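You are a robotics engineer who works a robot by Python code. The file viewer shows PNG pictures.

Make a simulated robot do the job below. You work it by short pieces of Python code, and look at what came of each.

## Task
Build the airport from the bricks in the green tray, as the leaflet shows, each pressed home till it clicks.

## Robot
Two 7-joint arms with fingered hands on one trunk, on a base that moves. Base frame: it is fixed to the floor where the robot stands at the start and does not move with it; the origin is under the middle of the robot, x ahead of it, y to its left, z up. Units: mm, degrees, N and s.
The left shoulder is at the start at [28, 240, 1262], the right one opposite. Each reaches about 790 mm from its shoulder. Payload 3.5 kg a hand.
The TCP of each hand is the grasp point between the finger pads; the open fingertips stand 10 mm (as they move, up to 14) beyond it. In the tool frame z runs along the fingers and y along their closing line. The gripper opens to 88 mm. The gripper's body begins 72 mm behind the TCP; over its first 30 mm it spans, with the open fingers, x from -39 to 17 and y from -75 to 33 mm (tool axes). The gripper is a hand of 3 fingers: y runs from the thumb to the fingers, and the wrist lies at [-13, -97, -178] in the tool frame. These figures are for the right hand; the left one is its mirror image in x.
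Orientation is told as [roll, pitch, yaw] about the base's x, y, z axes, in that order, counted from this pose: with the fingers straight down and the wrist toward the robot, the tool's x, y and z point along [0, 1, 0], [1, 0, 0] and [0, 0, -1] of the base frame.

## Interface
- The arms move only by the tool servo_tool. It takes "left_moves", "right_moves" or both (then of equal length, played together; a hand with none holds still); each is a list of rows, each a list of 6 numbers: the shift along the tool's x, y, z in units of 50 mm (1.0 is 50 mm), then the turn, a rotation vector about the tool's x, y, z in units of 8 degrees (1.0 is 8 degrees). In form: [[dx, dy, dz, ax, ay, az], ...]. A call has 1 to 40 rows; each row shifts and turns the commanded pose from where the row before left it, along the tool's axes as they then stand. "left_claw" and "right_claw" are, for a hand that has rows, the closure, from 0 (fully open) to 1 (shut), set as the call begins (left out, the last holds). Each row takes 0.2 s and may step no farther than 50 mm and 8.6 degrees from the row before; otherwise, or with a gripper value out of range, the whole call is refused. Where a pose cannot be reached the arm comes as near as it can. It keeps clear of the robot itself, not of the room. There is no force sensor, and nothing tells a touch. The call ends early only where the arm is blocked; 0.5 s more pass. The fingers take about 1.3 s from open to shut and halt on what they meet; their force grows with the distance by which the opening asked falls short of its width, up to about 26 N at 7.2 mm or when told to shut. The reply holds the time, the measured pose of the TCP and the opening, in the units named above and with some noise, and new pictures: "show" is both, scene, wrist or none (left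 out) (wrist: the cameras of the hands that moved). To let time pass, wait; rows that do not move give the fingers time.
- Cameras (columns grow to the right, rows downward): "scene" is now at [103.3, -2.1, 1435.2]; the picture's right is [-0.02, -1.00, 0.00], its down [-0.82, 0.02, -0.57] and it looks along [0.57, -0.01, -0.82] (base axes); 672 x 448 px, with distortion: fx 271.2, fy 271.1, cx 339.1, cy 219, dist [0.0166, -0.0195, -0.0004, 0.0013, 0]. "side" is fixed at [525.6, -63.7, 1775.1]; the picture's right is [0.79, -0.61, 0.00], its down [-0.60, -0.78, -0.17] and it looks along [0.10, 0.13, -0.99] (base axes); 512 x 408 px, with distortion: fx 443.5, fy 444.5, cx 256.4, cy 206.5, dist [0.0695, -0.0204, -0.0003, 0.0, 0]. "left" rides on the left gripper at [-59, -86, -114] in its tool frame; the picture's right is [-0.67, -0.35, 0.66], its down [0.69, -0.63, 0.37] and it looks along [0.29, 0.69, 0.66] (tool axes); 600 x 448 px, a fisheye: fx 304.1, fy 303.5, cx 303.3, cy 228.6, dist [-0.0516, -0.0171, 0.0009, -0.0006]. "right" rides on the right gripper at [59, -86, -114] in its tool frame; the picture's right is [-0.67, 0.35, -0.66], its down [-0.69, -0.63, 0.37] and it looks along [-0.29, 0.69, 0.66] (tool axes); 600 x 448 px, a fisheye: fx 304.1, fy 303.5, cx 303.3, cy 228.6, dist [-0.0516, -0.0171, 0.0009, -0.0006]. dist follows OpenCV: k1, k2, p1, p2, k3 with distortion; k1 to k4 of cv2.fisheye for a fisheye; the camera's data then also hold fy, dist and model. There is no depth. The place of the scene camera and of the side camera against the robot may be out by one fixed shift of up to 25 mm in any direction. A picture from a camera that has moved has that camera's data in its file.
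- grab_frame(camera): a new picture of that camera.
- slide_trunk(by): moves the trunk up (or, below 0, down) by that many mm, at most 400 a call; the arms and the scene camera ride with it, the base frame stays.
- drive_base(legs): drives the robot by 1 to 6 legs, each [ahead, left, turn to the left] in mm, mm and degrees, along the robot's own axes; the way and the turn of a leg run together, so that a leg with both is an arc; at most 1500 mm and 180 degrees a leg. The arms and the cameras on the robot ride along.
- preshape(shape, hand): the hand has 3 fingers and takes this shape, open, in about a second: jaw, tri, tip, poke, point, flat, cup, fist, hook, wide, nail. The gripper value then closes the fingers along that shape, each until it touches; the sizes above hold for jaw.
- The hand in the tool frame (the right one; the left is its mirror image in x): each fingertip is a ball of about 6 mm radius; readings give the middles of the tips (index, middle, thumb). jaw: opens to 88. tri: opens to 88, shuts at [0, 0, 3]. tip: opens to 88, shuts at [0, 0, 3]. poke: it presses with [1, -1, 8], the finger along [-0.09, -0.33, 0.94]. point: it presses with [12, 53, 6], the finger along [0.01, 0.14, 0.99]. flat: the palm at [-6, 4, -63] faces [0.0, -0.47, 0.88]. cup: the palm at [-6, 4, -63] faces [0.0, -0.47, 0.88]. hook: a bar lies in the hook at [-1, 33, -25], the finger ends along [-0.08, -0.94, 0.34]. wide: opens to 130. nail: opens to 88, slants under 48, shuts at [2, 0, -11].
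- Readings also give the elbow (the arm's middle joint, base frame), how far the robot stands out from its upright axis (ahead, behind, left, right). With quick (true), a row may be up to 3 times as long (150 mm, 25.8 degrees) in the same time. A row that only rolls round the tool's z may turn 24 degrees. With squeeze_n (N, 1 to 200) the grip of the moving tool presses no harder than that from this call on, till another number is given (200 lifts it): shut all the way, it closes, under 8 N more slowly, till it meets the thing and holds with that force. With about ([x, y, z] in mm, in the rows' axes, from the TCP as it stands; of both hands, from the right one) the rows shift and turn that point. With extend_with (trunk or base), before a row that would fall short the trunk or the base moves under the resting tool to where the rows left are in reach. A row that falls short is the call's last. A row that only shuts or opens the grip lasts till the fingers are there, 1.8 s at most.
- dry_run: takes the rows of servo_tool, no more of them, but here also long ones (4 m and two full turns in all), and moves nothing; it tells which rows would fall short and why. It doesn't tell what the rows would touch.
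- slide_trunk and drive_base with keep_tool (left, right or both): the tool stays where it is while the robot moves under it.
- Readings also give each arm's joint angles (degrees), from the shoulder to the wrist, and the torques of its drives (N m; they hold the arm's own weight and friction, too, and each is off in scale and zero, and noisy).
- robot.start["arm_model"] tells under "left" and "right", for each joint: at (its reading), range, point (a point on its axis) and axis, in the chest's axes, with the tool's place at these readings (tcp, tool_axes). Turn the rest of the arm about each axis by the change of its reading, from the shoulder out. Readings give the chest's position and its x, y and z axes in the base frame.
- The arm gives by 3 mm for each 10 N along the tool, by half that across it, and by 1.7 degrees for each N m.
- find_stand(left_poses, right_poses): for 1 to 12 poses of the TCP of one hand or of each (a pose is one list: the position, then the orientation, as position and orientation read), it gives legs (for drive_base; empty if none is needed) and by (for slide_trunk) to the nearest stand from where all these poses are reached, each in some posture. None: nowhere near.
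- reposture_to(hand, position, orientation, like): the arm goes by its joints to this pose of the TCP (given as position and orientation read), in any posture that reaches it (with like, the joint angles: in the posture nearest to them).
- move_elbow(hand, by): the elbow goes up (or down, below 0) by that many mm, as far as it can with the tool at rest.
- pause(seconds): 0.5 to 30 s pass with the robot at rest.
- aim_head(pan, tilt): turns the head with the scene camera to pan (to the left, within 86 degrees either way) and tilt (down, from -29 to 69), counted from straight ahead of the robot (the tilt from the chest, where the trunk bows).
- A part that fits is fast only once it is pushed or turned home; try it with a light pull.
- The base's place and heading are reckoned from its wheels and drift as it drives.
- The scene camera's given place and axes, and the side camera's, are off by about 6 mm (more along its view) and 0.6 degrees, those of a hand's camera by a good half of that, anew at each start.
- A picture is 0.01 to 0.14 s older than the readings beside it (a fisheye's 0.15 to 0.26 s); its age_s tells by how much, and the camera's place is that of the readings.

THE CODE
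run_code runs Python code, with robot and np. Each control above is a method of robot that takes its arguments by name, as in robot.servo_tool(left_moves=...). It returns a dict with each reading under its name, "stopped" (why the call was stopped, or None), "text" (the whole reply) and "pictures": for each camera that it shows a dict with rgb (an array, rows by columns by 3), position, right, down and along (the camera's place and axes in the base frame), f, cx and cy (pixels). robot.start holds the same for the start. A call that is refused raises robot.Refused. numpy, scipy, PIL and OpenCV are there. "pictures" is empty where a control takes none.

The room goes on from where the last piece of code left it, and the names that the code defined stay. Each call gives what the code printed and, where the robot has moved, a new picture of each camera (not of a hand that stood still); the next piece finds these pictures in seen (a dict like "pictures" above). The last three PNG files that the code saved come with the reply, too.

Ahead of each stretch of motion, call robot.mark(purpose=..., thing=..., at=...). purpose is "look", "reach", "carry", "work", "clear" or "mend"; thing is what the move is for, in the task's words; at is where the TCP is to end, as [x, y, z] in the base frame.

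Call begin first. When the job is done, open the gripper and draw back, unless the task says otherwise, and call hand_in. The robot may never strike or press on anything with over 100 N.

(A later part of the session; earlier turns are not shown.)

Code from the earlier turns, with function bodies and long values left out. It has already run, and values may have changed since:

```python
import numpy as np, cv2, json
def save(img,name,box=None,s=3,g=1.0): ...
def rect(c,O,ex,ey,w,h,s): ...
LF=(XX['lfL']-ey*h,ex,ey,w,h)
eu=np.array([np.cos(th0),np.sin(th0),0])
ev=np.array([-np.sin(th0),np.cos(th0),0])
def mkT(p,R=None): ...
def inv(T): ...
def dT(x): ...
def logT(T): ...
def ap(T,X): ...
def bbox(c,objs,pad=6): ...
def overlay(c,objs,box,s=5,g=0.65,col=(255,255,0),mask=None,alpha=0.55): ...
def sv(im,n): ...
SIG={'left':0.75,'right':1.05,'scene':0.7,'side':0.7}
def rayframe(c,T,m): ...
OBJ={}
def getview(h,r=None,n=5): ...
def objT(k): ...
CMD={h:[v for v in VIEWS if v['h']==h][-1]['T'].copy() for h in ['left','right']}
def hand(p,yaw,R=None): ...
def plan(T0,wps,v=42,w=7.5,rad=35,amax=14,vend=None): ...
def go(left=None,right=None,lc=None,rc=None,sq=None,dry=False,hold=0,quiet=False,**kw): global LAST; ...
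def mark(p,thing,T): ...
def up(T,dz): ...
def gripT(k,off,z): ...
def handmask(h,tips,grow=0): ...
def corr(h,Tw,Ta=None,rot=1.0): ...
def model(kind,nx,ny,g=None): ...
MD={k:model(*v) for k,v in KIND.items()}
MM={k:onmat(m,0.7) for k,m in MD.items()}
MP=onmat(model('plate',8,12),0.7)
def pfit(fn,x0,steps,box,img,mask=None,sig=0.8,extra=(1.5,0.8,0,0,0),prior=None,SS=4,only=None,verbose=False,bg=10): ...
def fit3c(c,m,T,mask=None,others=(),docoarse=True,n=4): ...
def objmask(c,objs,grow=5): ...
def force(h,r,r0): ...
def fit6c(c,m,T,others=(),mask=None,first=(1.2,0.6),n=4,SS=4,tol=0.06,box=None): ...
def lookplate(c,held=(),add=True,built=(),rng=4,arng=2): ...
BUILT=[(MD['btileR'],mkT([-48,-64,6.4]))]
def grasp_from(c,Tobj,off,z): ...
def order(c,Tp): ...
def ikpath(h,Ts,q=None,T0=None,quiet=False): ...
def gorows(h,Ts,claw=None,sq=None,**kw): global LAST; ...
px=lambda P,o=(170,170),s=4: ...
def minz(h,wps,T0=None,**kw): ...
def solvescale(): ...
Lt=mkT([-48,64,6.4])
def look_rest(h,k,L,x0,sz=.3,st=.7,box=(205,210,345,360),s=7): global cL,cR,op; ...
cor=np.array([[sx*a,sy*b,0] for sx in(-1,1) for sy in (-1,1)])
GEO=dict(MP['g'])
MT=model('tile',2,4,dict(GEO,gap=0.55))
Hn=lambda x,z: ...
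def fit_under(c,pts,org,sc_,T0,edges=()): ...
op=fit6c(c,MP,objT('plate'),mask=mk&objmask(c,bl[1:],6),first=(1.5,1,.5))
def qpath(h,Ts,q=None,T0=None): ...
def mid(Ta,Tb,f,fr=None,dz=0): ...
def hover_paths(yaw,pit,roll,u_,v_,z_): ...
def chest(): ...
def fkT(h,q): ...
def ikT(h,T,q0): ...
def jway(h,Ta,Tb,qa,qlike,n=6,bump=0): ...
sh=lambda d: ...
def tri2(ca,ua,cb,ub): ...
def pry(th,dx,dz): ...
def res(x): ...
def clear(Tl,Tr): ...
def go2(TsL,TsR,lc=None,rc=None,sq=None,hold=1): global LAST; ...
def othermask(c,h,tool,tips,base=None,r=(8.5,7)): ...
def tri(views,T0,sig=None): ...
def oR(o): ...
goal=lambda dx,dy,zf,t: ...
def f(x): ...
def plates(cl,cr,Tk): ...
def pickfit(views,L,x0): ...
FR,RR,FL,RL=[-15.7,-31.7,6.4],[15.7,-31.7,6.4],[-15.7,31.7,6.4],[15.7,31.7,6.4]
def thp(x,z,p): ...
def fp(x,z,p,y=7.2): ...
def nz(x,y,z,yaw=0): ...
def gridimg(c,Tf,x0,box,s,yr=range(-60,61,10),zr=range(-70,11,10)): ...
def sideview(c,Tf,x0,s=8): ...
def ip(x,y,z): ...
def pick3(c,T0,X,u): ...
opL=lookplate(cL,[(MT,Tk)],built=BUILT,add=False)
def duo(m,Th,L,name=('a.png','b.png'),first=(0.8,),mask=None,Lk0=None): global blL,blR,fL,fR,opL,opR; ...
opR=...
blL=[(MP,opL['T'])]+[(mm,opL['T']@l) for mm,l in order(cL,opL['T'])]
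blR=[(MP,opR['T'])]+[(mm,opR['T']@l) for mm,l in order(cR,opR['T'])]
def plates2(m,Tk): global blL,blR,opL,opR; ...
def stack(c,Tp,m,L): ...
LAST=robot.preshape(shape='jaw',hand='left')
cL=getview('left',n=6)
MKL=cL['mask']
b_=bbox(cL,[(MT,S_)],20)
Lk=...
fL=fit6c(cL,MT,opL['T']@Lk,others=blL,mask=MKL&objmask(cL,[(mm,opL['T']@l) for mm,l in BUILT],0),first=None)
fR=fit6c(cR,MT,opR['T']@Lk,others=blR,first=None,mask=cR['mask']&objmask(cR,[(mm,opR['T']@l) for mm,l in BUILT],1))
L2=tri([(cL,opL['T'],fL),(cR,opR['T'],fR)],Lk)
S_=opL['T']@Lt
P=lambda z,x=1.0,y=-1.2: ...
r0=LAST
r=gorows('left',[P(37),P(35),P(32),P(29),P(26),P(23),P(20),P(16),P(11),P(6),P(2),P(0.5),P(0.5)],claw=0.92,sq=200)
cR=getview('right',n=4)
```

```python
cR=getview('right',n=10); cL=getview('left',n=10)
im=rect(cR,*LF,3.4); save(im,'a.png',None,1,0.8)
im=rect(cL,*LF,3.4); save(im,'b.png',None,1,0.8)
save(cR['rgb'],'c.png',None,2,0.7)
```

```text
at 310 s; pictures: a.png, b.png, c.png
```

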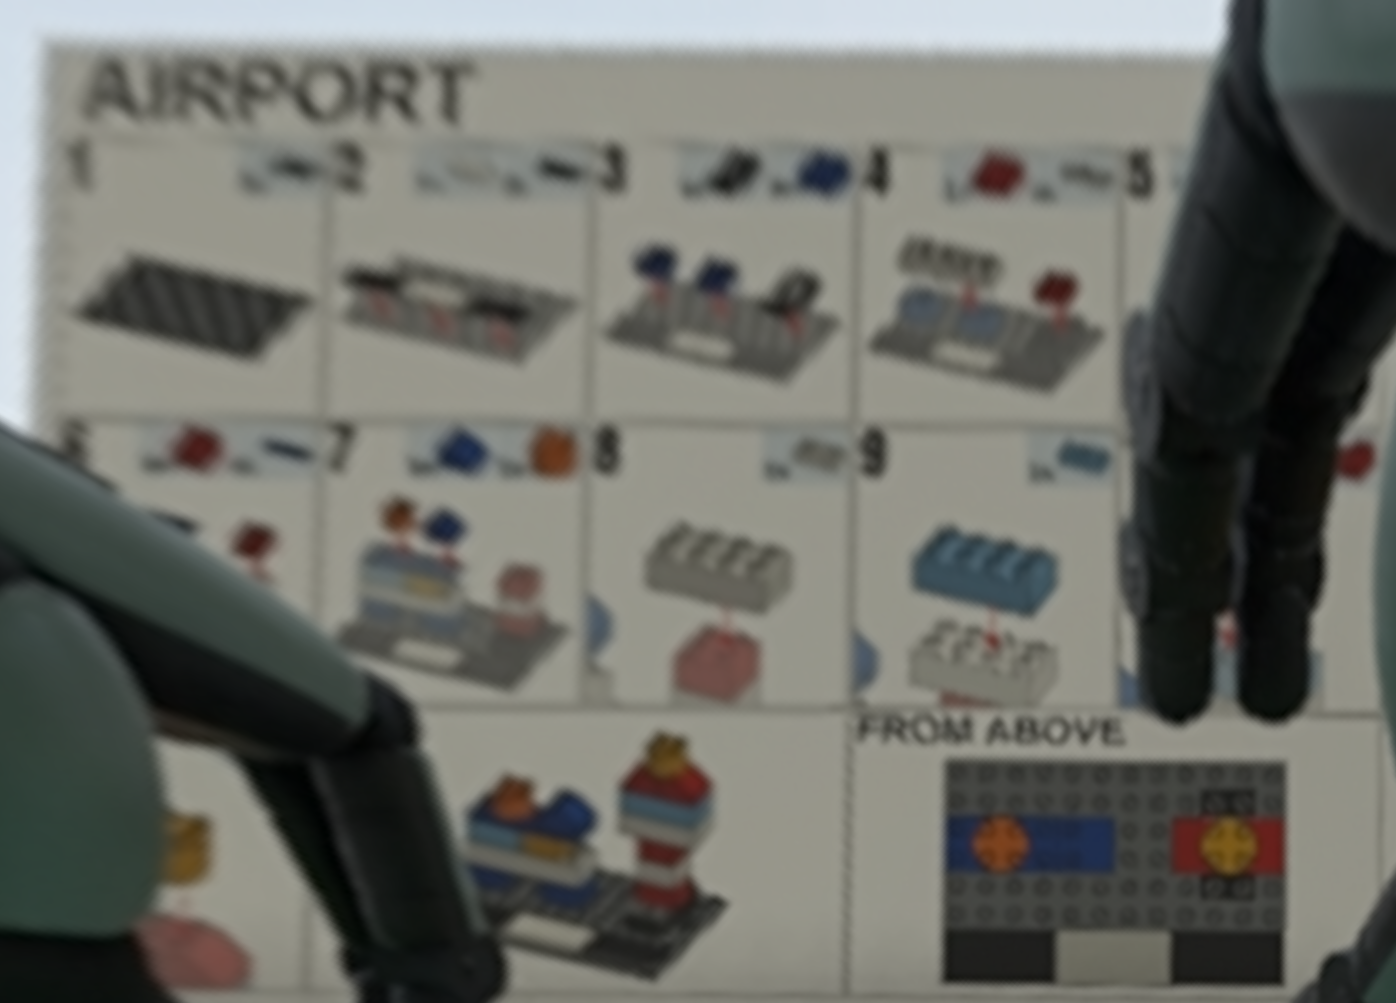

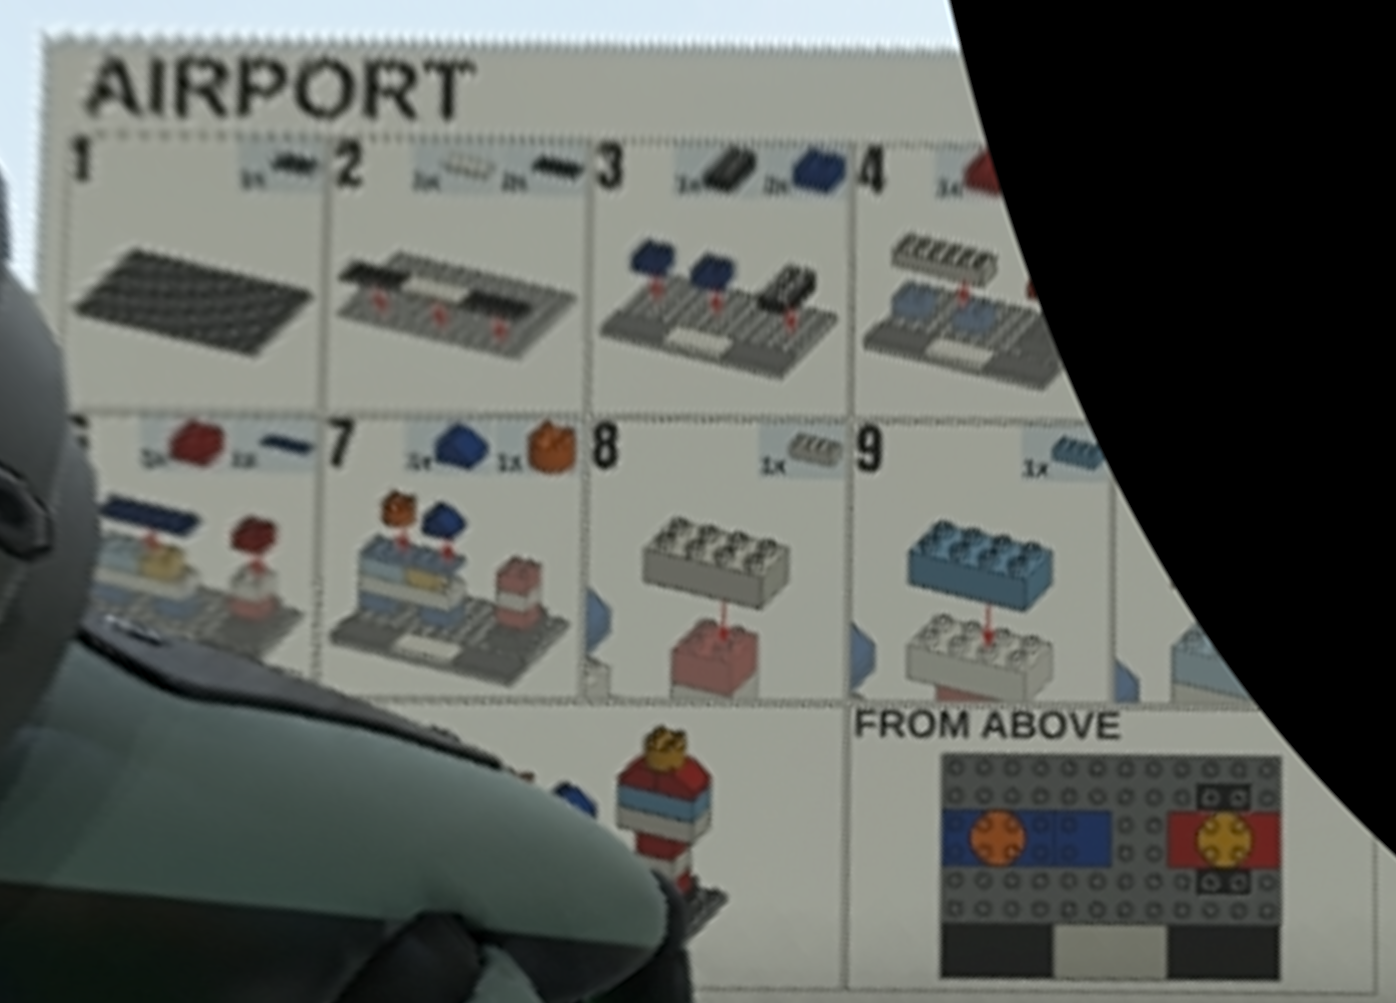

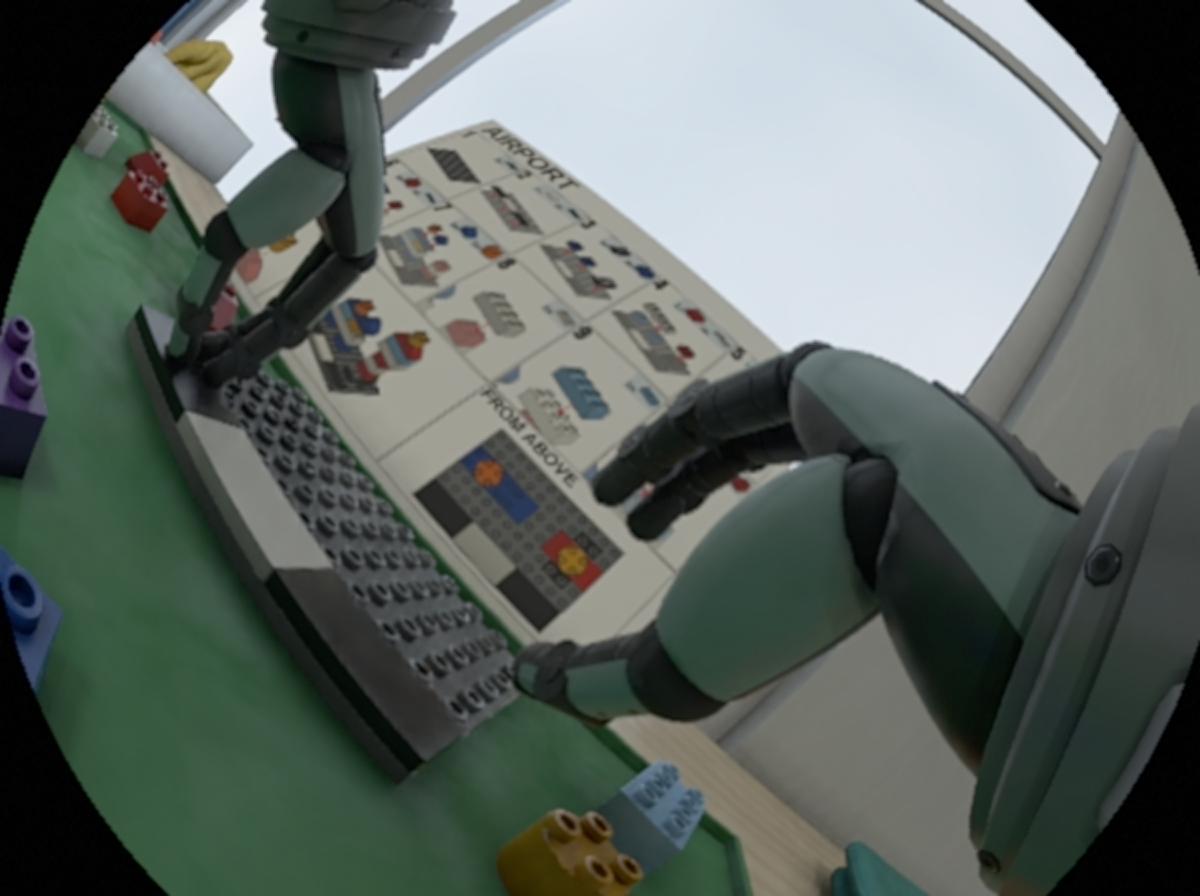

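```python
OFFY={'left':-1.5,'right':1.5}; ZG=18.0
def hov(h,k,dz=23): return gripT(k,(0,OFFY[h]),ZG+dz)
def claw(w): return float(np.clip(1-w/88,0,1))
HL_=hov('left','blueL'); HR_=hov('right','black24')
L0=up(CMD['left'],50)
W,qb,e=jway('left',L0,up(HL_,25),np.array(LAST['left_joint angles']),np.array([40,114,-93,126,-8,19,49.]),n=6,bump=25); print(qb.round(),e)
WL=[up(CMD['left'],28),L0]+W+[HL_]
WR=[mid(CMD['right'],HR_,0.5,dz=25),up(HR_,18),HR_]
print(minz('left',WL),minz('right',WR))
print([np.round([T[:3,3]@eu,T[:3,3]@ev,T[2,3]]).tolist() for T in plan(CMD['left'],WL)])
go(left=WL,right=WR,dry=True)
ikpath('left',WL); ikpath('right',WR)
```

```text
[ 40. 114. -92. 125. -10.  20.  52.] 0.021930434943973523
[ 7. 29. 41. 39. 34. 30. 28. 26. 26. 28. 31. 35. 41. 48. 52. 41. 32.] [25. 28. 34. 41. 47. 49. 49. 50. 48. 41. 32.]
[[744.0, -310.0, 782.0], [744.0, -310.0, 804.0], [742.0, -290.0, 817.0], [738.0, -254.0, 815.0], [729.0, -216.0, 811.0], [715.0, -179.0, 808.0], [697.0, -145.0, 806.0], [674.0, -112.0, 806.0], [648.0, -82.0, 806.0], [619.0, -55.0, 807.0], [588.0, -32.0, 810.0], [555.0, -11.0, 813.0], [520.0, 7.0, 818.0], [483.0, 21.0, 825.0], [453.0, 32.0, 827.0], [444.0, 35.0, 816.0], [444.0, 35.0, 807.0]]
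every row is in reach
left fingertips at the last pose, as now bent (base frame): [[392.0, 205.0, 802.0], [399.0, 218.0, 804.0], [380.0, 220.0, 804.0]]
right fingertips at the last pose, as now bent (base frame): [[662.0, -213.0, 807.0], [677.0, -216.0, 807.0], [656.0, -270.0, 808.0]]
left q [  55.  110. -110.  121.   -4.   18.   44.] e 0.1 max 0.2 elbow uvz [ 278.  169. 1240.] wrist [402. 123. 985.]
right q [  69.   67. -106.  138.   22.  -48.   80.] e 0.2 max 0.2 elbow uvz [ 464. -827. 1130.] wrist [ 456. -579.  985.]
at 310 s; pictures: scene, side
```

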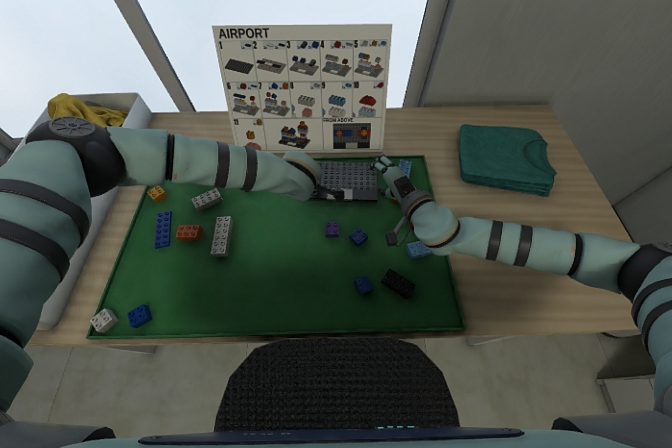

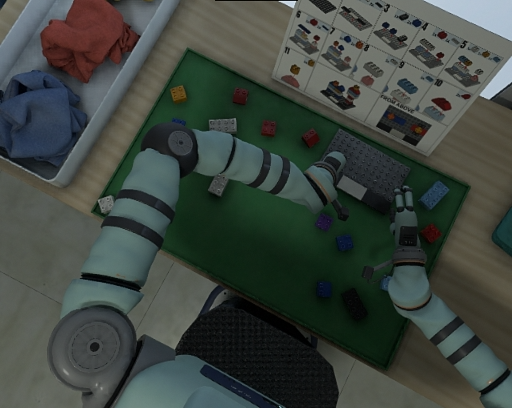

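```python
mark('clear','left black tile',up(CMD['left'],30))
gorows('left',[up(CMD['left'],12),up(CMD['left'],30)])
L0=up(CMD['left'],25)
W,qb,e=jway('left',L0,up(HL_,25),np.array(LAST['left_joint angles']),np.array([40,114,-93,126,-8,19,49.]),n=6,bump=42)
WL=[L0]+W+[HL_]
print(minz('left',WL))
mark('reach','blue 2x2 brick and black 2x4 brick',HR_)
r=go(left=WL,right=WR,lc=claw(48),rc=claw(80),sq=12,hold=2)
def view(h,n=5,grow=2):
    c=getview(h,n=n); c['mask']=handmask(h,LAST[h+'_fingertips'],grow); return c
def onmat(c,k,T0=None,coarse_=True,name=None,others=(),mask=None):
    T0=objT(k) if T0 is None else T0
    o=fit3c(c,MD[k],T0,docoarse=coarse_,others=others,mask=mask); print(' ',k,'moved',logT(inv(T0)@o['T'])[[0,1,5]],'rms',round(o['rms'],1),'tips rel part',ap(inv(o['T'])@c['tool'],LAST[c['h']+'_fingertips']).ravel().round(1))
    if name:
        b=bbox(c,[(MD[k],o['T'])],22); sv(overlay(c,[(MD[k],o['T'])],b,int(800/max(b[2]-b[0],b[3]-b[1])),alpha=.3,g=0.55),name)
    return o
cL=view('left'); cR=view('right')
oA=onmat(cL,'blueL',name='a.png'); oB=onmat(cR,'black24',name='b.png')
```

```text
left t 310.9 stop None pos [803.3, 25.5, 802.9] err [-2.51 -2.08  0.37] w 6.4 tips [[-4.7, 10.1, 3.5], [8.5, 9.1, 2.6], [0.1, -10.5, 3.0]] tq [13.73, 4.55, 3.98, 0.12, -0.3, 0.05, -0.06]
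[37. 49. 50. 48. 47. 45. 45. 44. 44. 44. 46. 48. 52. 53. 41. 32.]
left n 18 t 315.2 stop None pos [388.3, 214.2, 804.5] err [-0.86 -2.57 -2.56] [-0.25  0.16  0.09] w 46.3 tips [[-5.4, 30.1, 2.7], [8.6, 30.4, 3.0], [0.4, -31.5, 3.6]] elb [183.5, 273.0, 1240.4] q [75.0, 109.7, -131.2, 121.8, -2.0, 17.6, 41.0] tq [3.25, 6.56, 1.91, 1.29, 0.04, 0.42, -0.01] chest z 1165.8
right n 18 t 315.2 stop None pos [661.9, -240.7, 808.0] err [-0.08 -1.51  0.94] [ 0.31  0.04 -0.03] w 79.5 tips [[6.0, 46.0, 2.8], [-10.4, 46.0, 3.3], [0.2, -47.4, 1.7]] elb [765.7, -561.4, 1131.9] q [68.3, 68.4, -105.7, 139.2, 21.1, -47.9, 80.0] tq [7.68, 3.89, 0.84, 2.88, -0.1, -0.03, -0.06] chest z 1165.8
  blueL moved [ 2.17 -0.72  0.18] rms 4.2 tips rel part [ 29.1  -8.6  36.1  29.4   5.4  35.7 -32.5  -2.7  35.1]
  black24 moved [ 0.   -6.92  0.77] rms 9.8 tips rel part [ 44.9  14.2  40.1  44.7  -2.2  39.6 -48.6   9.7  40.8]
at 315 s; pictures: scene, right, left, side, a.png, b.png
```

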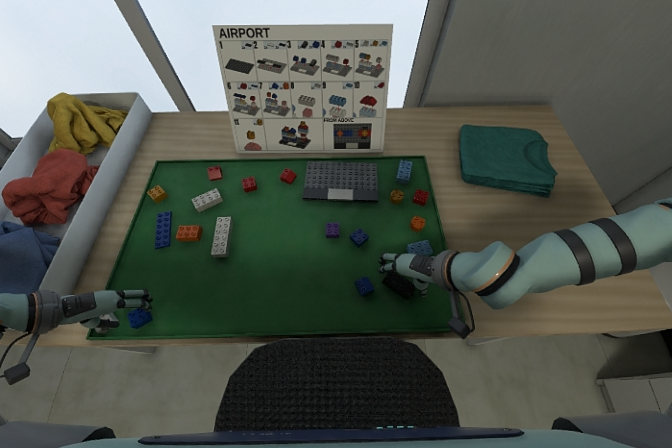

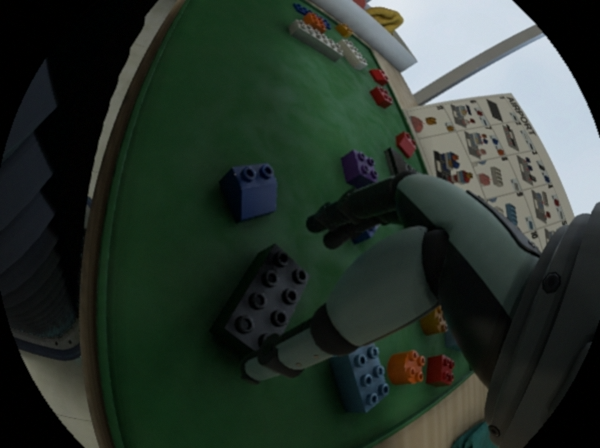

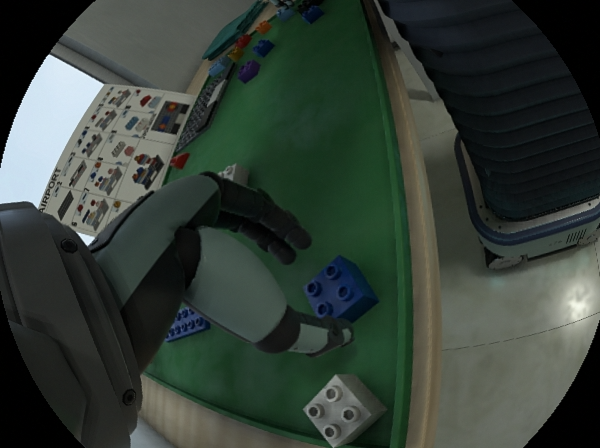

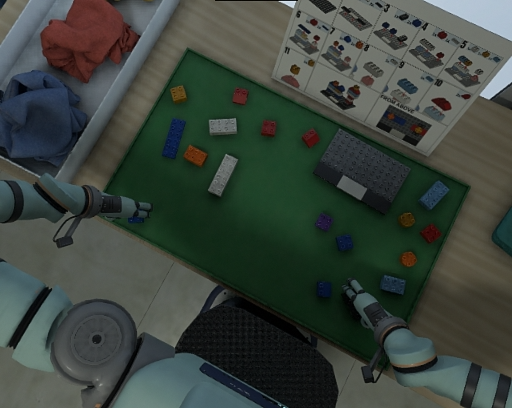

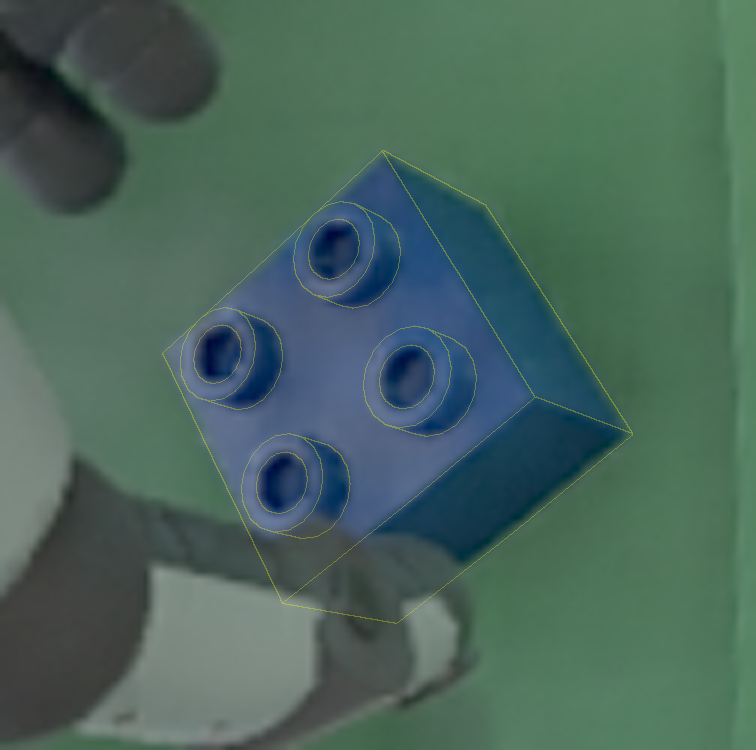

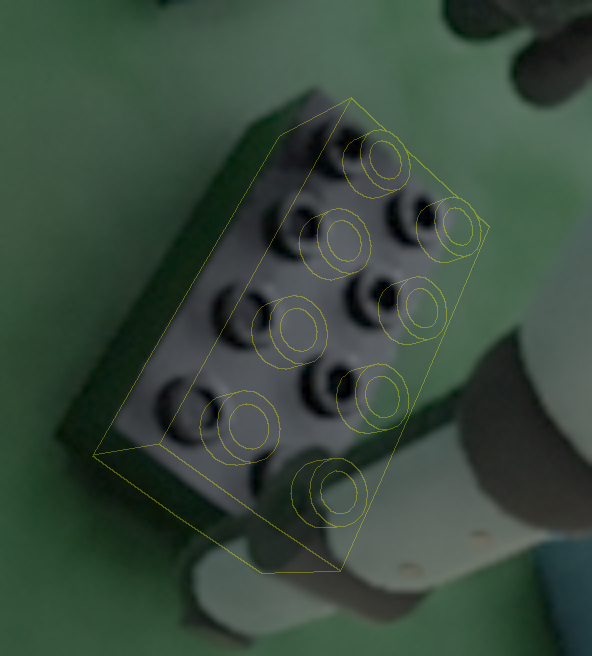

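```python
oB=onmat(cR,'black24',coarse_=False,name='b.png')
assert oB['rms']<7 and np.abs(logT(inv(objT('black24'))@oB['T'])[:2]).max()<3.5
for c,k,o_ in ((cL,'blueL',oA),(cR,'black24',oB)):
    o6=fit6c(c,MD[k],o_['T'],first=(0.5,)); print(k,logT(inv(o_['T'])@o6['T']),o6['sd'],o6['rms'])
GL_=grasp_from(cL,oA['T'],(0.4,OFFY['left']),ZG); GR_=grasp_from(cR,oB['T'],(0.4,OFFY['right']),ZG)
mark('reach','blue 2x2 brick and black 2x4 brick',GR_)
r=go(left=[up(GL_,12),GL_],right=[up(GR_,12),GR_],v=16,amax=9,rad=6)
r=go2([GL_]*3,[GR_]*3,lc=claw(22),rc=claw(54),sq=12,hold=1)
print(r['left_fingertips'],r['right_fingertips'])
cL=view('left'); cR=view('right')
oA=onmat(cL,'blueL',T0=oA['T'],coarse_=False,name='a.png'); oB=onmat(cR,'black24',T0=oB['T'],coarse_=False,name='b.png')
for c,k,o_ in ((cL,'blueL',oA),(cR,'black24',oB)):
    o6=fit6c(c,MD[k],o_['T'],first=(0.5,)); print(k,logT(inv(o_['T'])@o6['T']),o6['sd'],o6['rms'])
```

```text
black24 moved [-2.19 -0.51 -0.  ] rms 4.2 tips rel part [ 46.9   8.4  40.1  46.9  -8.   39.6 -46.5   2.6  40.8]
blueL [ 1.5   1.07 -2.05  0.56 -0.51 -0.14] [0.03 0.03 0.27 0.17 0.19 0.1 ] 3.468566258030025
black24 [ 0.68 -0.68 -1.25 -0.3   0.22 -0.01] [0.03 0.02 0.24 0.14 0.14 0.08] 3.495672559951493
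left n 3 t 316.3 stop None pos [392.2, 215.3, 786.2] err [ 1.   -2.09 -0.12] [-0.08  0.13 -0.06] w 46.3 tips [[-5.4, 30.1, 2.7], [8.6, 30.4, 3.0], [0.4, -31.5, 3.6]] elb [201.1, 278.2, 1229.1] q [68.9, 105.0, -128.1, 119.4, 16.4, 16.7, 23.5] tq [3.41, 7.66, 1.68, 1.43, 0.03, 0.39, -0.04] chest z 1165.8
right n 3 t 316.3 stop None pos [661.7, -240.9, 785.0] err [-1.07 -1.04  2.64] [ 0.07 -0.08 -0.02] w 79.5 tips [[6.0, 46.0, 2.8], [-10.4, 46.0, 3.3], [0.2, -47.4, 1.7]] elb [765.0, -559.8, 1111.9] q [64.8, 66.0, -105.3, 135.5, 18.3, -47.4, 79.8] tq [7.48, 4.0, 0.78, 2.76, -0.13, -0.01, -0.07] chest z 1165.8
left t 318.2 stop None pos [392.2, 215.0, 786.5] err [ 1.   -2.39  0.18] w 22.3 elb [201.1, 278.2, 1229.1] q [69.0, 105.0, -128.1, 119.5, 16.3, 16.7, 23.5]
right t 318.2 stop None pos [661.9, -241.2, 784.8] err [-0.87 -1.34  2.44] w 54.5 elb [762.1, -560.9, 1113.4] q [64.8, 66.2, -105.3, 135.5, 18.2, -47.3, 79.8]
[[-5.0, 16.7, 3.0], [9.4, 17.2, 3.2], [0.4, -16.8, 3.0]] [[5.3, 33.3, 2.9], [-10.4, 34.2, 2.8], [0.1, -33.4, 3.3]]
  blueL moved [2.47 1.81 0.11] rms 3.7 tips rel part [ 15.3  -8.   17.1  15.9   6.4  16.9 -18.2  -2.5  17.1]
  black24 moved [ 1.3   1.34 -0.18] rms 4.9 tips rel part [ 33.4   6.6  15.8  34.3  -9.1  16.  -33.3   1.2  15.4]
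blueL [-0.43  0.19 -0.01  0.59  1.32  0.12] [0.03 0.03 0.3  0.18 0.18 0.15] 3.1526723582675213
black24 [ 0.9  -0.81 -1.15 -0.6  -0.03  0.18] [0.03 0.03 0.27 0.13 0.15 0.11] 4.140075584523711
at 318 s; pictures: scene, right, left, side, a.png, b.png
```

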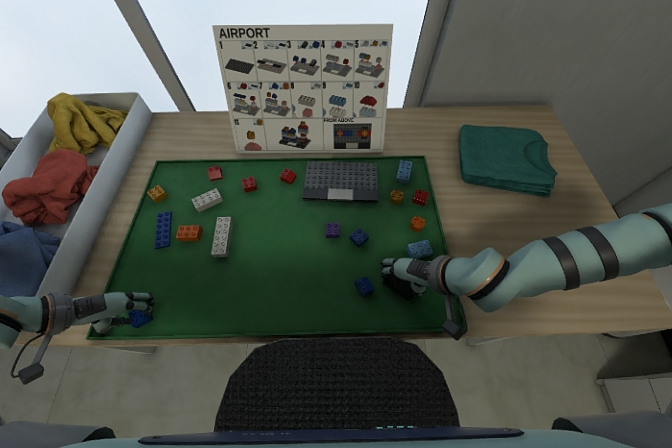

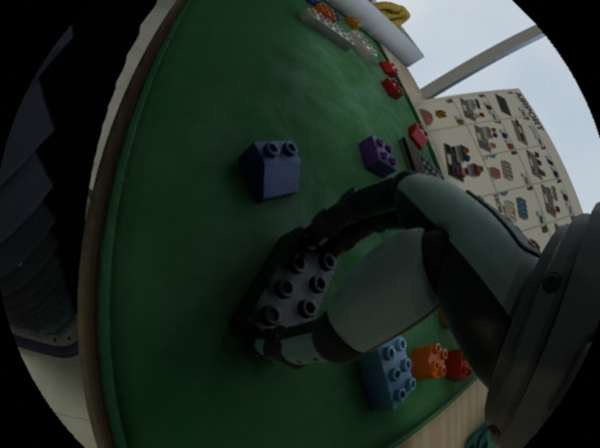

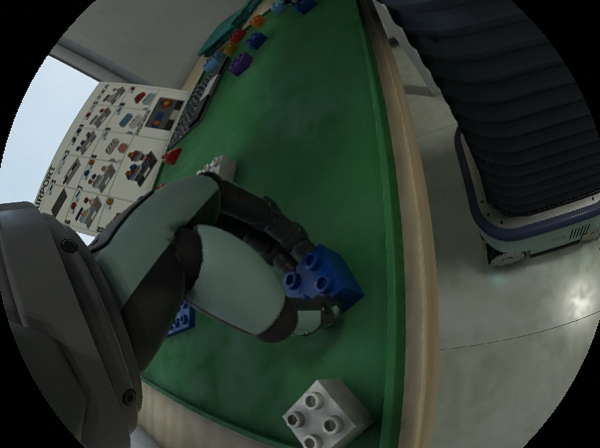

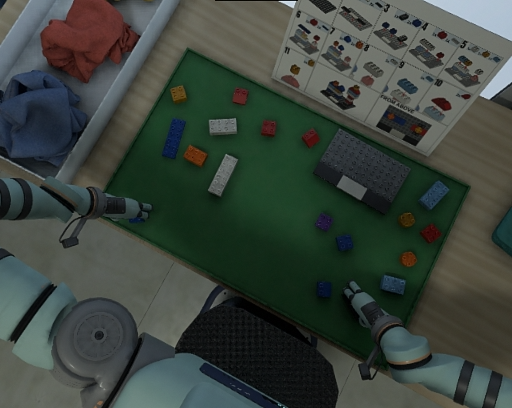

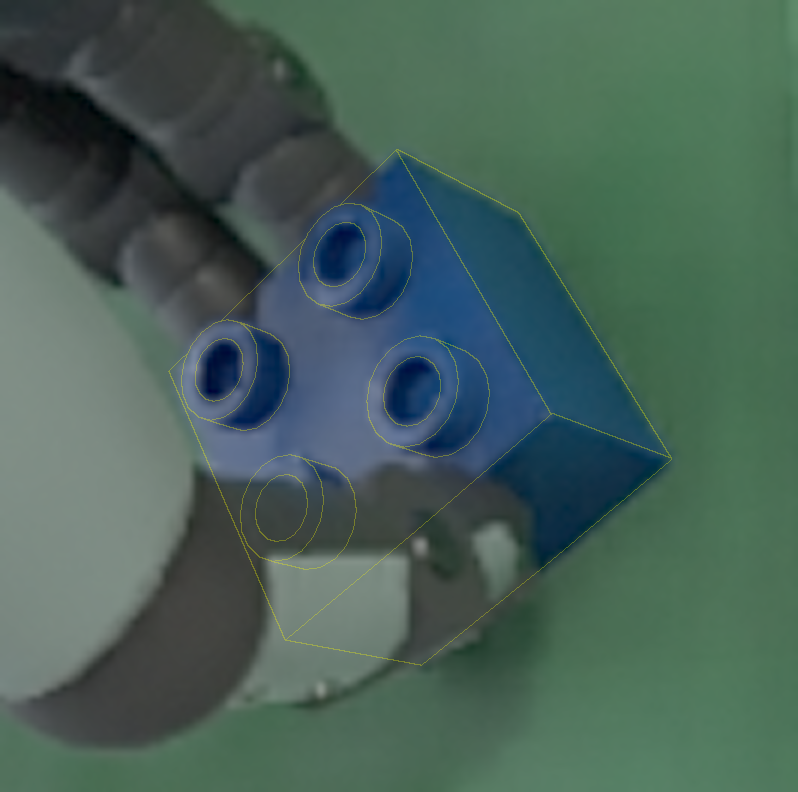

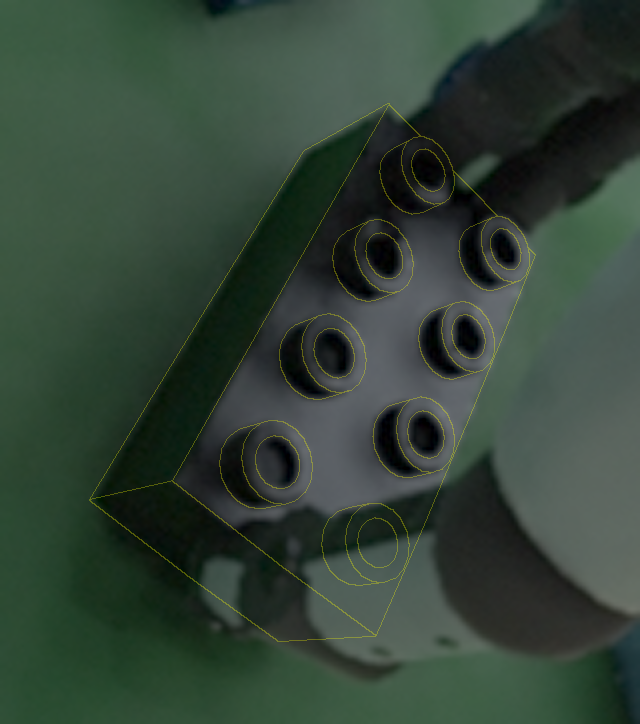

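```python
for c,k,o_ in ((cL,'blueL',oA),(cR,'black24',oB)):
    for g in [dict(),dict(gap=0.3),dict(gap=0.45),dict(gap=0.6),dict(gap=0.3,hb=19.0),dict(gap=0.3,sh=4.0),dict(gap=0.3,sr=4.5),dict(gap=0.3,sr=4.8)]:
        G2=dict(GEO); G2.update(g); m=model('brick',MD[k]['nx'],MD[k]['ny'],G2)
        o6=fit6c(c,m,o_['T'],first=(0.5,),box=bbox(c,[(MD[k],o_['T'])],9)); print(k,g,logT(inv(o_['T'])@o6['T']),round(o6['rms'],3))
```

```text
blueL {} [-0.4   0.2  -0.06  0.58  1.33  0.11] 3.167
blueL {'gap': 0.3} [-0.91 -0.2   0.56  0.41  1.44  0.04] 3.16
blueL {'gap': 0.45} [-1.33 -0.57  1.11  0.19  1.44 -0.06] 3.185
blueL {'gap': 0.6} [-1.92 -1.02  1.8   0.01  1.6  -0.13] 3.239
blueL {'gap': 0.3, 'hb': 19.0} [-1.13 -0.33  1.    0.38  1.54  0.01] 3.157
blueL {'gap': 0.3, 'sh': 4.0} [-1.22 -0.38  1.03  0.31  1.74  0.07] 3.159
blueL {'gap': 0.3, 'sr': 4.5} [-0.95 -0.21  0.53  0.32  1.39  0.21] 3.038
blueL {'gap': 0.3, 'sr': 4.8} [-0.78 -0.17  0.5   0.44  1.39 -0.18] 3.31
black24 {} [ 0.89 -0.81 -1.15 -0.61 -0.02  0.17] 4.135
black24 {'gap': 0.3} [ 0.47 -0.5  -0.69 -0.54  0.17  0.16] 4.142
black24 {'gap': 0.45} [ 0.05 -0.13 -0.2  -0.31  0.31  0.08] 4.148
black24 {'gap': 0.6} [-0.36  0.22  0.27 -0.12  0.46  0.07] 4.218
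black24 {'gap': 0.3, 'hb': 19.0} [ 0.46 -0.44 -0.47 -0.44  0.16  0.14] 4.149
black24 {'gap': 0.3, 'sh': 4.0} [ 0.12 -0.27 -0.17 -0.47  0.4   0.05] 4.071
black24 {'gap': 0.3, 'sr': 4.5} [ 0.52 -0.48 -0.81 -0.44  0.06  0.1 ] 3.767
black24 {'gap': 0.3, 'sr': 4.8} [ 0.74 -0.53 -0.77 -0.37 -0.05  0.2 ] 4.602
at 318 s; pictures: none, as the robot has not moved
```

```python
def jointfit(c,k,T,others=(),mask=None):
    m0=MD[k]; F,d=rayframe(c,T,m0); Fi=inv(F); p=d/c['f']; L=8*max(m0['nx'],m0['ny']); a=np.degrees(p*0.6/L); box=bbox(c,[(m0,T)],9); names=['gap','sr','sh','hr','hb']
    def fn(x):
        G2=dict(GEO); G2.update(dict(zip(names,x[6:]))); return c,list(others)+[(model(m0['kind'],m0['nx'],m0['ny'],G2),F@dT(x[:6])@Fi@T)]
    x0=np.r_[np.zeros(6),0.3,4.5,4.3,2.9,19.2]
    o=pfit(fn,x0,[p*.5,p*.5,min(p*.6*d/L,6),a*1.5,a*1.5,a,.2,.2,.3,.2,.3],box,c['rgb'],c['mask'] if mask is None else mask,SIG[c['h']],(0.3,0,0,0,0,0,0),only=[len(others)],prior=(x0,[20,20,20,10,10,10,.5,.5,.5,.5,.5]))
    print(k,logT(inv(T)@F@dT(o['x'][:6])@Fi@T),o['x'][6:],o['sd'][[2,6,7,8,9,10]],round(o['rms'],3)); return o
jointfit(cL,'blueL',oA['T']); jointfit(cR,'black24',oB['T'])
o_=onmat(cR,'bslope',coarse_=False); 
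o_=onmat(cL,'w22',coarse_=False); jointfit(cL,'w22',o_['T'])
o_=onmat(cR,'lb23',coarse_=False); jointfit(cR,'lb23',o_['T'])
```

```text
blueL [-0.24  0.4  -0.55  0.43  1.23  0.67] [ 0.11  4.25  4.22  3.02 19.28] [0.67 0.08 0.04 0.09 0.04 0.18] 2.961
black24 [-0.43  0.19  0.28 -0.26  0.47 -0.12] [ 0.53  4.18  4.27  2.86 18.91] [0.35 0.05 0.02 0.06 0.03 0.16] 3.44
  bslope moved [-0.13 -1.55  3.21] rms 4.2 tips rel part [ -5.1 -45.6  15.8   2.8 -59.2  16.  -62.2 -80.5  15.4]
  w22 moved [1.67 0.3  0.11] rms 4.3 tips rel part [ 68.3 -59.6  17.1  72.6 -45.8  16.9  37.4 -45.5  17.1]
w22 [-0.37 -0.49  0.71  0.23  0.09  0.08] [ 0.17  4.66  4.26  2.93 19.3 ] [0.26 0.03 0.02 0.04 0.02 0.1 ] 3.644
  lb23 moved [-0.52  1.35  0.32] rms 4.4 tips rel part [-41.4  99.4  15.8 -30.6  88.   16.  -89.   52.5  15.4]
lb23 [ 0.1   0.13 -0.51  0.17 -0.4   0.2 ] [ 0.21  4.67  4.19  2.54 19.85] [0.55 0.1  0.05 0.06 0.07 0.21] 3.93
at 318 s; pictures: none, as the robot has not moved
```

```python
TH={'left':inv(cL['tool'])@oA['T']@dT([-0.35,0.25,-0.2,0.5,1.3,0.3]),'right':inv(cR['tool'])@oB['T']@dT([0.1,-0.2,-0.3,-0.3,0.3,0])}
SEAT={'black24':mkT([16,-64,6.4]),'blueL':mkT([16,80,6.4]),'blueR':mkT([16,16,6.4])}
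def over(h,L,dz): return objT('plate')@L@mkT([0,0,dz])@inv(TH[h])
HR_=over('right',SEAT['black24'],9.5)
WR=[up(CMD['right'],42),up(mid(CMD['right'],HR_,0.85),26),HR_]
WAITL=objT('plate')@hand([-15,165,75],-22)
W,qb,e=jway('left',up(CMD['left'],48),WAITL,np.array(LAST['left_joint angles']),np.array([65,25,-65,95,45,-75,110.]),n=6,bump=36); print(qb.round(),e)
WL=[up(CMD['left'],48)]+W
print(minz('left',WL),minz('right',WR),clear(WAITL,HR_))
go(left=WL,right=WR,dry=True); ikpath('left',WL); ikpath('right',WR)
```

```text
[ 69.  51. -75.  89.  68. -50.  52.] 0.006939904607907931
[21. 43. 61. 68. 74. 80. 86. 90. 93. 93. 91. 85. 78. 72. 68. 66.] [16. 36. 48. 49. 49. 49. 49. 49. 47. 40. 30. 26.] 114.83457246867533
every row is in reach
left fingertips at the last pose, as now bent (base frame): [[815.0, 126.0, 838.0], [816.0, 140.0, 838.0], [781.0, 132.0, 838.0]]
right fingertips at the last pose, as now bent (base frame): [[938.0, -54.0, 801.0], [944.0, -68.0, 801.0], [877.0, -83.0, 801.0]]
left q [ 110.   37. -142.   88.   17.  -11.  129.] e 0.2 max 0.2 elbow uvz [ 558.  -67. 1251.] wrist [ 700. -158. 1019.]
right q [ 79.  33. -92.  77.  59. -66. 106.] e 0.0 max 0.1 elbow uvz [ 557. -664. 1103.] wrist [ 700. -448.  978.]
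at 318 s; pictures: scene, side
```

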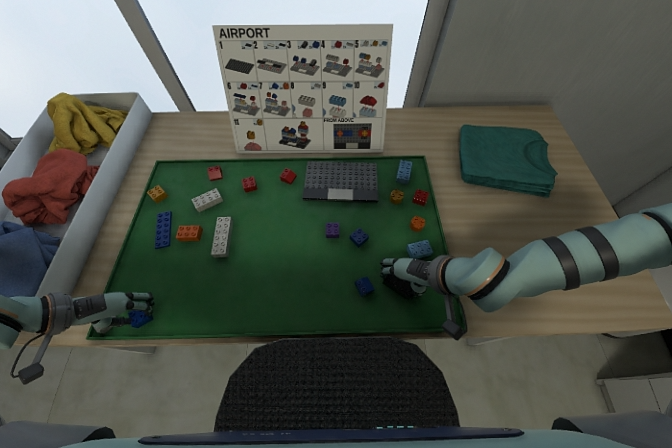

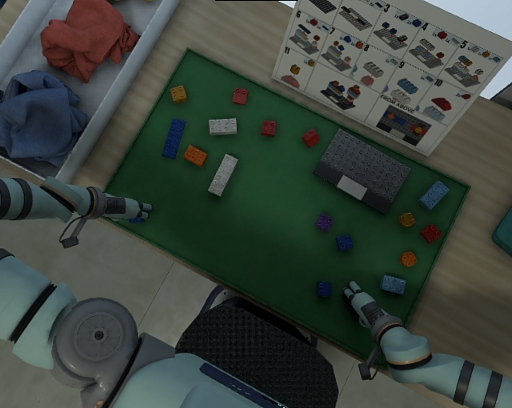

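```python
mark('carry','black 2x4 brick and blue 2x2 brick',HR_)
r=go(left=WL,right=WR,lc=claw(26.5),rc=claw(58.5),sq=12,hold=2)
def built_objs(c,Tp): return [(MP,Tp)]+[(mm,Tp@l) for mm,l in order(c,Tp)]
def inhand(c,k,Th,others=(),wz=0.5,first=(1.0,.5),mask=None):
    T0=c['tool']@Th; o=fit6c(c,MD[k],T0,others=others,first=first,mask=mask); T=o['T'].copy()
    cen=lambda T:ap(T,[0,0,10.]); d=cen(T)-c['position']; d/=np.linalg.norm(d); zt=c['tool'][:3,2]
    dz=(cen(T0)-cen(T))@zt; T[:3,3]+=d*(wz*dz/(d@zt))
    print(' in hand: fit vs before',logT(inv(T0)@o['T']),'rms',round(o['rms'],1)); return T
def atseat(h,k,name='a.png',wz=0.5,n=6,upd=True,first=(1.0,.5),mask=None):
    global op,cL,cR
    c=view(h,n,1); oh='left' if h=='right' else 'right'
    if mask is not None: c['mask']&=mask
    op=lookplate(c,[(MD[k],c['tool']@TH[h])],built=BUILT,add=False); S_=op['T']@SEAT[k]
    bl=built_objs(c,op['T']); T=inhand(c,k,TH[h],bl,wz,first)
    print(' rel seat',logT(inv(S_)@T),'| by hold',logT(inv(S_)@c['tool']@TH[h]))
    if upd: TH[h]=inv(c['tool'])@T
    b=bbox(c,[(MD[k],T),(MD[k],S_)],22); sv(overlay(c,bl+[(MD[k],T)],b,int(900/max(b[2]-b[0],b[3]-b[1])),alpha=.25,g=0.55),name)
    if h=='left': cL=c
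    else: cR=c
    return c,T,S_
c,T,S_=atseat('right','black24')
cL=view('left'); TL=inhand(cL,'blueL',TH['left']); save(cL['rgb'],'b.png',None,1.6,0.7)
```

```text
left n 18 t 322.8 stop None pos [797.0, 130.2, 841.3] err [-2.45 -2.67  0.24] [-0.1  -0.1  -0.14] w 26.9 tips [[-4.3, 19.2, 2.6], [10.3, 19.9, 3.1], [-0.6, -19.9, 1.4]] elb [526.6, 185.2, 1250.4] q [109.5, 41.1, -137.8, 91.3, 29.2, -14.5, 115.2] tq [14.39, 5.53, 2.37, -2.61, -0.16, -0.03, 0.01] chest z 1162.8
right n 18 t 322.8 stop None pos [908.6, -69.4, 805.3] err [-0.74 -0.49  4.31] [ 0.31 -0.05  0.14] w 57.8 tips [[5.3, 35.5, 3.2], [-9.4, 34.4, 3.0], [0.0, -35.9, 1.8]] elb [786.4, -378.3, 1108.1] q [80.4, 34.8, -91.9, 80.9, 59.0, -67.2, 107.9] tq [14.9, 3.17, 2.26, -0.02, -0.12, -0.16, -0.04] chest z 1162.8
 plate search [0.   1.   0.75] [871.23 -15.44 766.36  -0.04  -0.1   21.39] rms 3.48
 in hand: fit vs before [ 11.89  -8.93  -7.83 -12.26 -10.41   5.5 ] rms 8.3
 rel seat [  8.45  -7.48   9.39 -11.91 -10.39   5.06] | by hold [-0.35 -0.7  13.14  0.39 -0.01 -0.41]
 in hand: fit vs before [-11.39  -2.71  11.42   4.06   5.98   6.95] rms 5.6
at 323 s; pictures: scene, right, left, side, a.png, b.png
```

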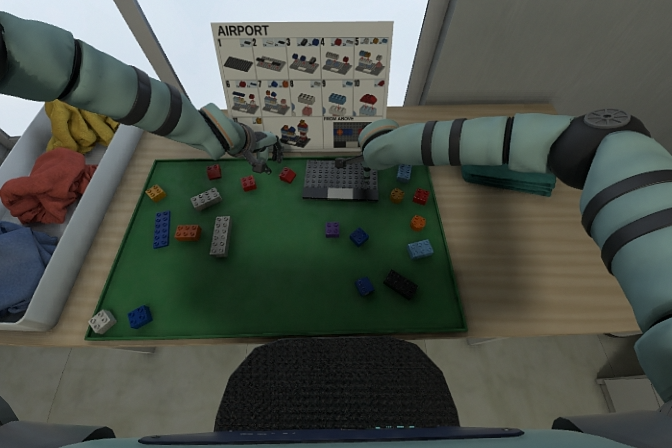

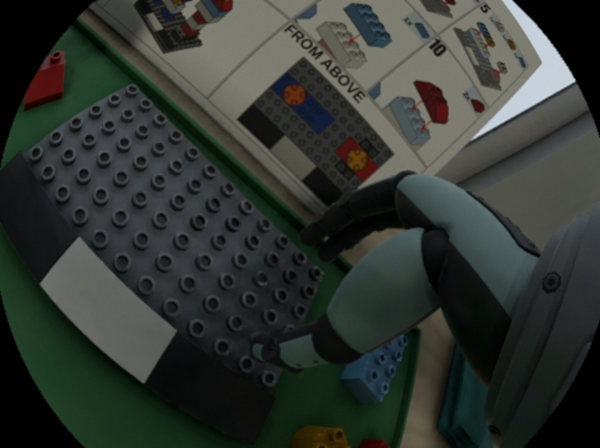

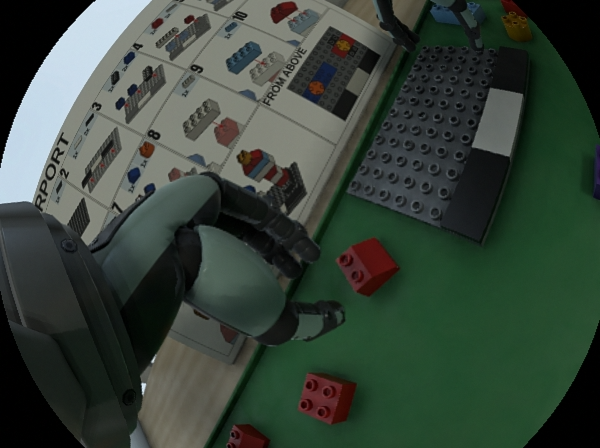

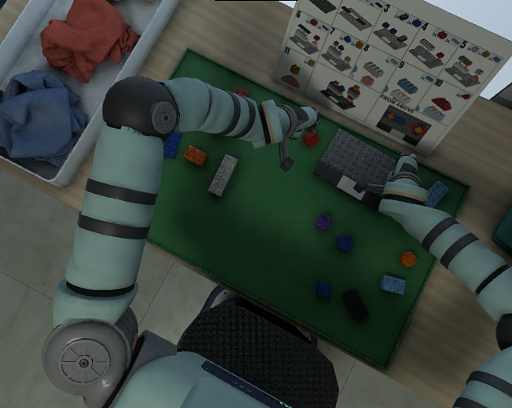

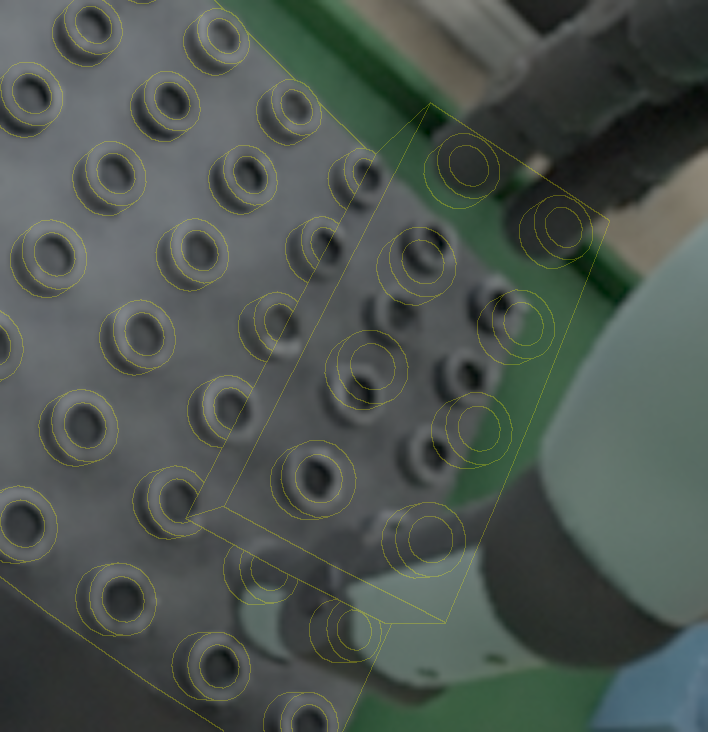

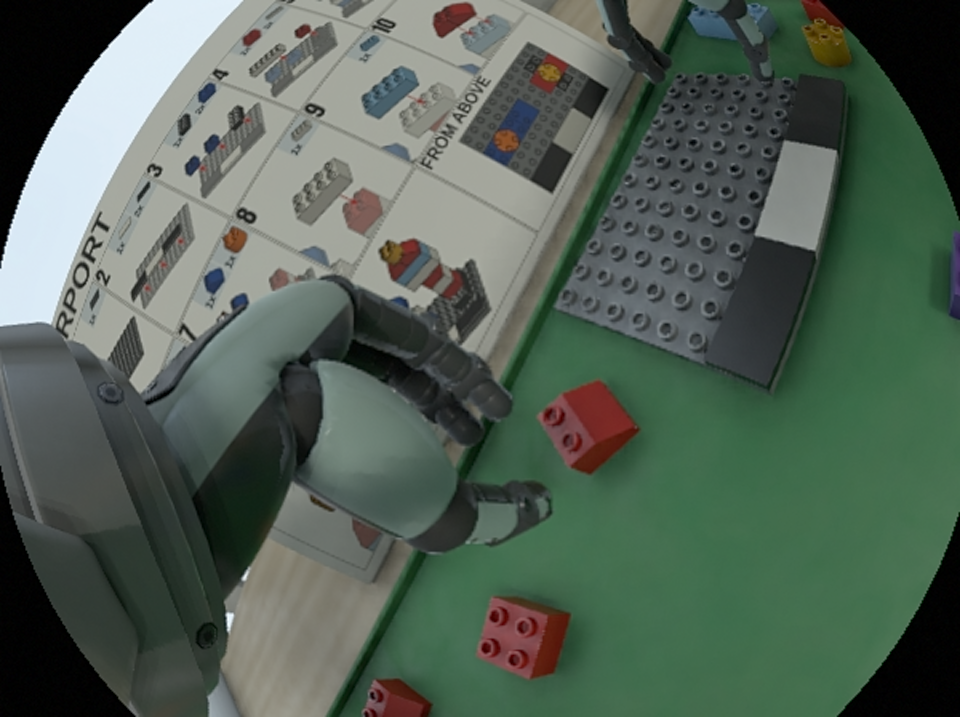

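```python
ZG=14.5
GL2=up(GL_,-5); GL2[:3,3]+=GL_[:3,:3]@[0.3,1.2,0]; GR2=up(GR_,-4.5)
W,qb,e=jway('left',CMD['left'],up(GL2,48),np.array(LAST['left_joint angles']),np.array([69,105,-128,119,16,17,23.]),n=6,bump=10); print(qb.round(),e)
WL=W+[up(GL2,22),GL2]
WR=[up(mid(CMD['right'],up(GR2,45),0.15),18),up(GR2,48),up(GR2,22),GR2]
print(minz('left',WL),minz('right',WR))
r=go(left=WL,right=WR,dry=True)
assert 'every row is in reach' in r['text']
mark('mend','black 2x4 brick and blue 2x2 brick',GR2)
r=go(left=WL,right=WR,lc=claw(48),rc=claw(80),sq=12,hold=2,rad=22,vend=10)
cL=view('left'); cR=view('right')
oA=onmat(cL,'blueL',T0=oA['T'],coarse_=False,name='a.png'); oB=onmat(cR,'black24',T0=oB['T'],coarse_=False,name='b.png')
```

```text
[  79.  116. -130.  125.  -24.   20.   62.] 0.04254497244621947
[64. 58. 50. 42. 37. 33. 32. 33. 36. 42. 48. 38. 16.  6.] [30. 39. 46. 48. 48. 49. 49. 50. 48. 33. 12.  2.]
every row is in reach
left fingertips at the last pose, as now bent (base frame): [[404.0, 200.0, 777.0], [412.0, 213.0, 778.0], [373.0, 225.0, 778.0]]
right fingertips at the last pose, as now bent (base frame): [[664.0, -207.0, 777.0], [679.0, -209.0, 777.0], [655.0, -277.0, 779.0]]
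left n 17 t 326.9 stop None pos [390.4, 214.7, 781.1] err [-1.97 -2.3  -0.22] [-0.47 -0.1   0.24] w 47.1 tips [[-6.4, 30.5, 3.4], [10.5, 30.4, 2.7], [-0.2, -31.0, 1.6]] elb [202.5, 280.8, 1223.4] q [62.8, 105.0, -122.0, 119.5, 17.6, 16.8, 22.3] tq [4.26, 10.05, 1.53, 1.49, -0.06, 0.39, 0.0] chest z 1163.8
right n 17 t 326.9 stop None pos [659.9, -242.7, 780.7] err [-2.87 -2.84  2.84] [0.11 0.12 0.17] w 80.9 tips [[4.4, 46.3, 2.8], [-9.2, 46.1, 3.3], [-0.1, -46.8, 2.3]] elb [761.7, -562.3, 1108.9] q [64.2, 66.1, -104.9, 135.3, 18.5, -47.0, 79.0] tq [8.03, 3.58, 0.71, 3.06, -0.08, -0.02, -0.03] chest z 1163.8
  blueL moved [ 0.18 -2.27 -1.8 ] rms 4.5 tips rel part [ 29.3  -7.1  11.9  28.7   9.8  12.6 -32.4  -2.9  13.3]
  black24 moved [-2.63 -1.74  0.29] rms 5.2 tips rel part [ 46.3   7.5  12.6  46.2  -6.1  12.1 -46.8   2.8  13.4]
at 327 s; pictures: scene, right, left, side, a.png, b.png
```

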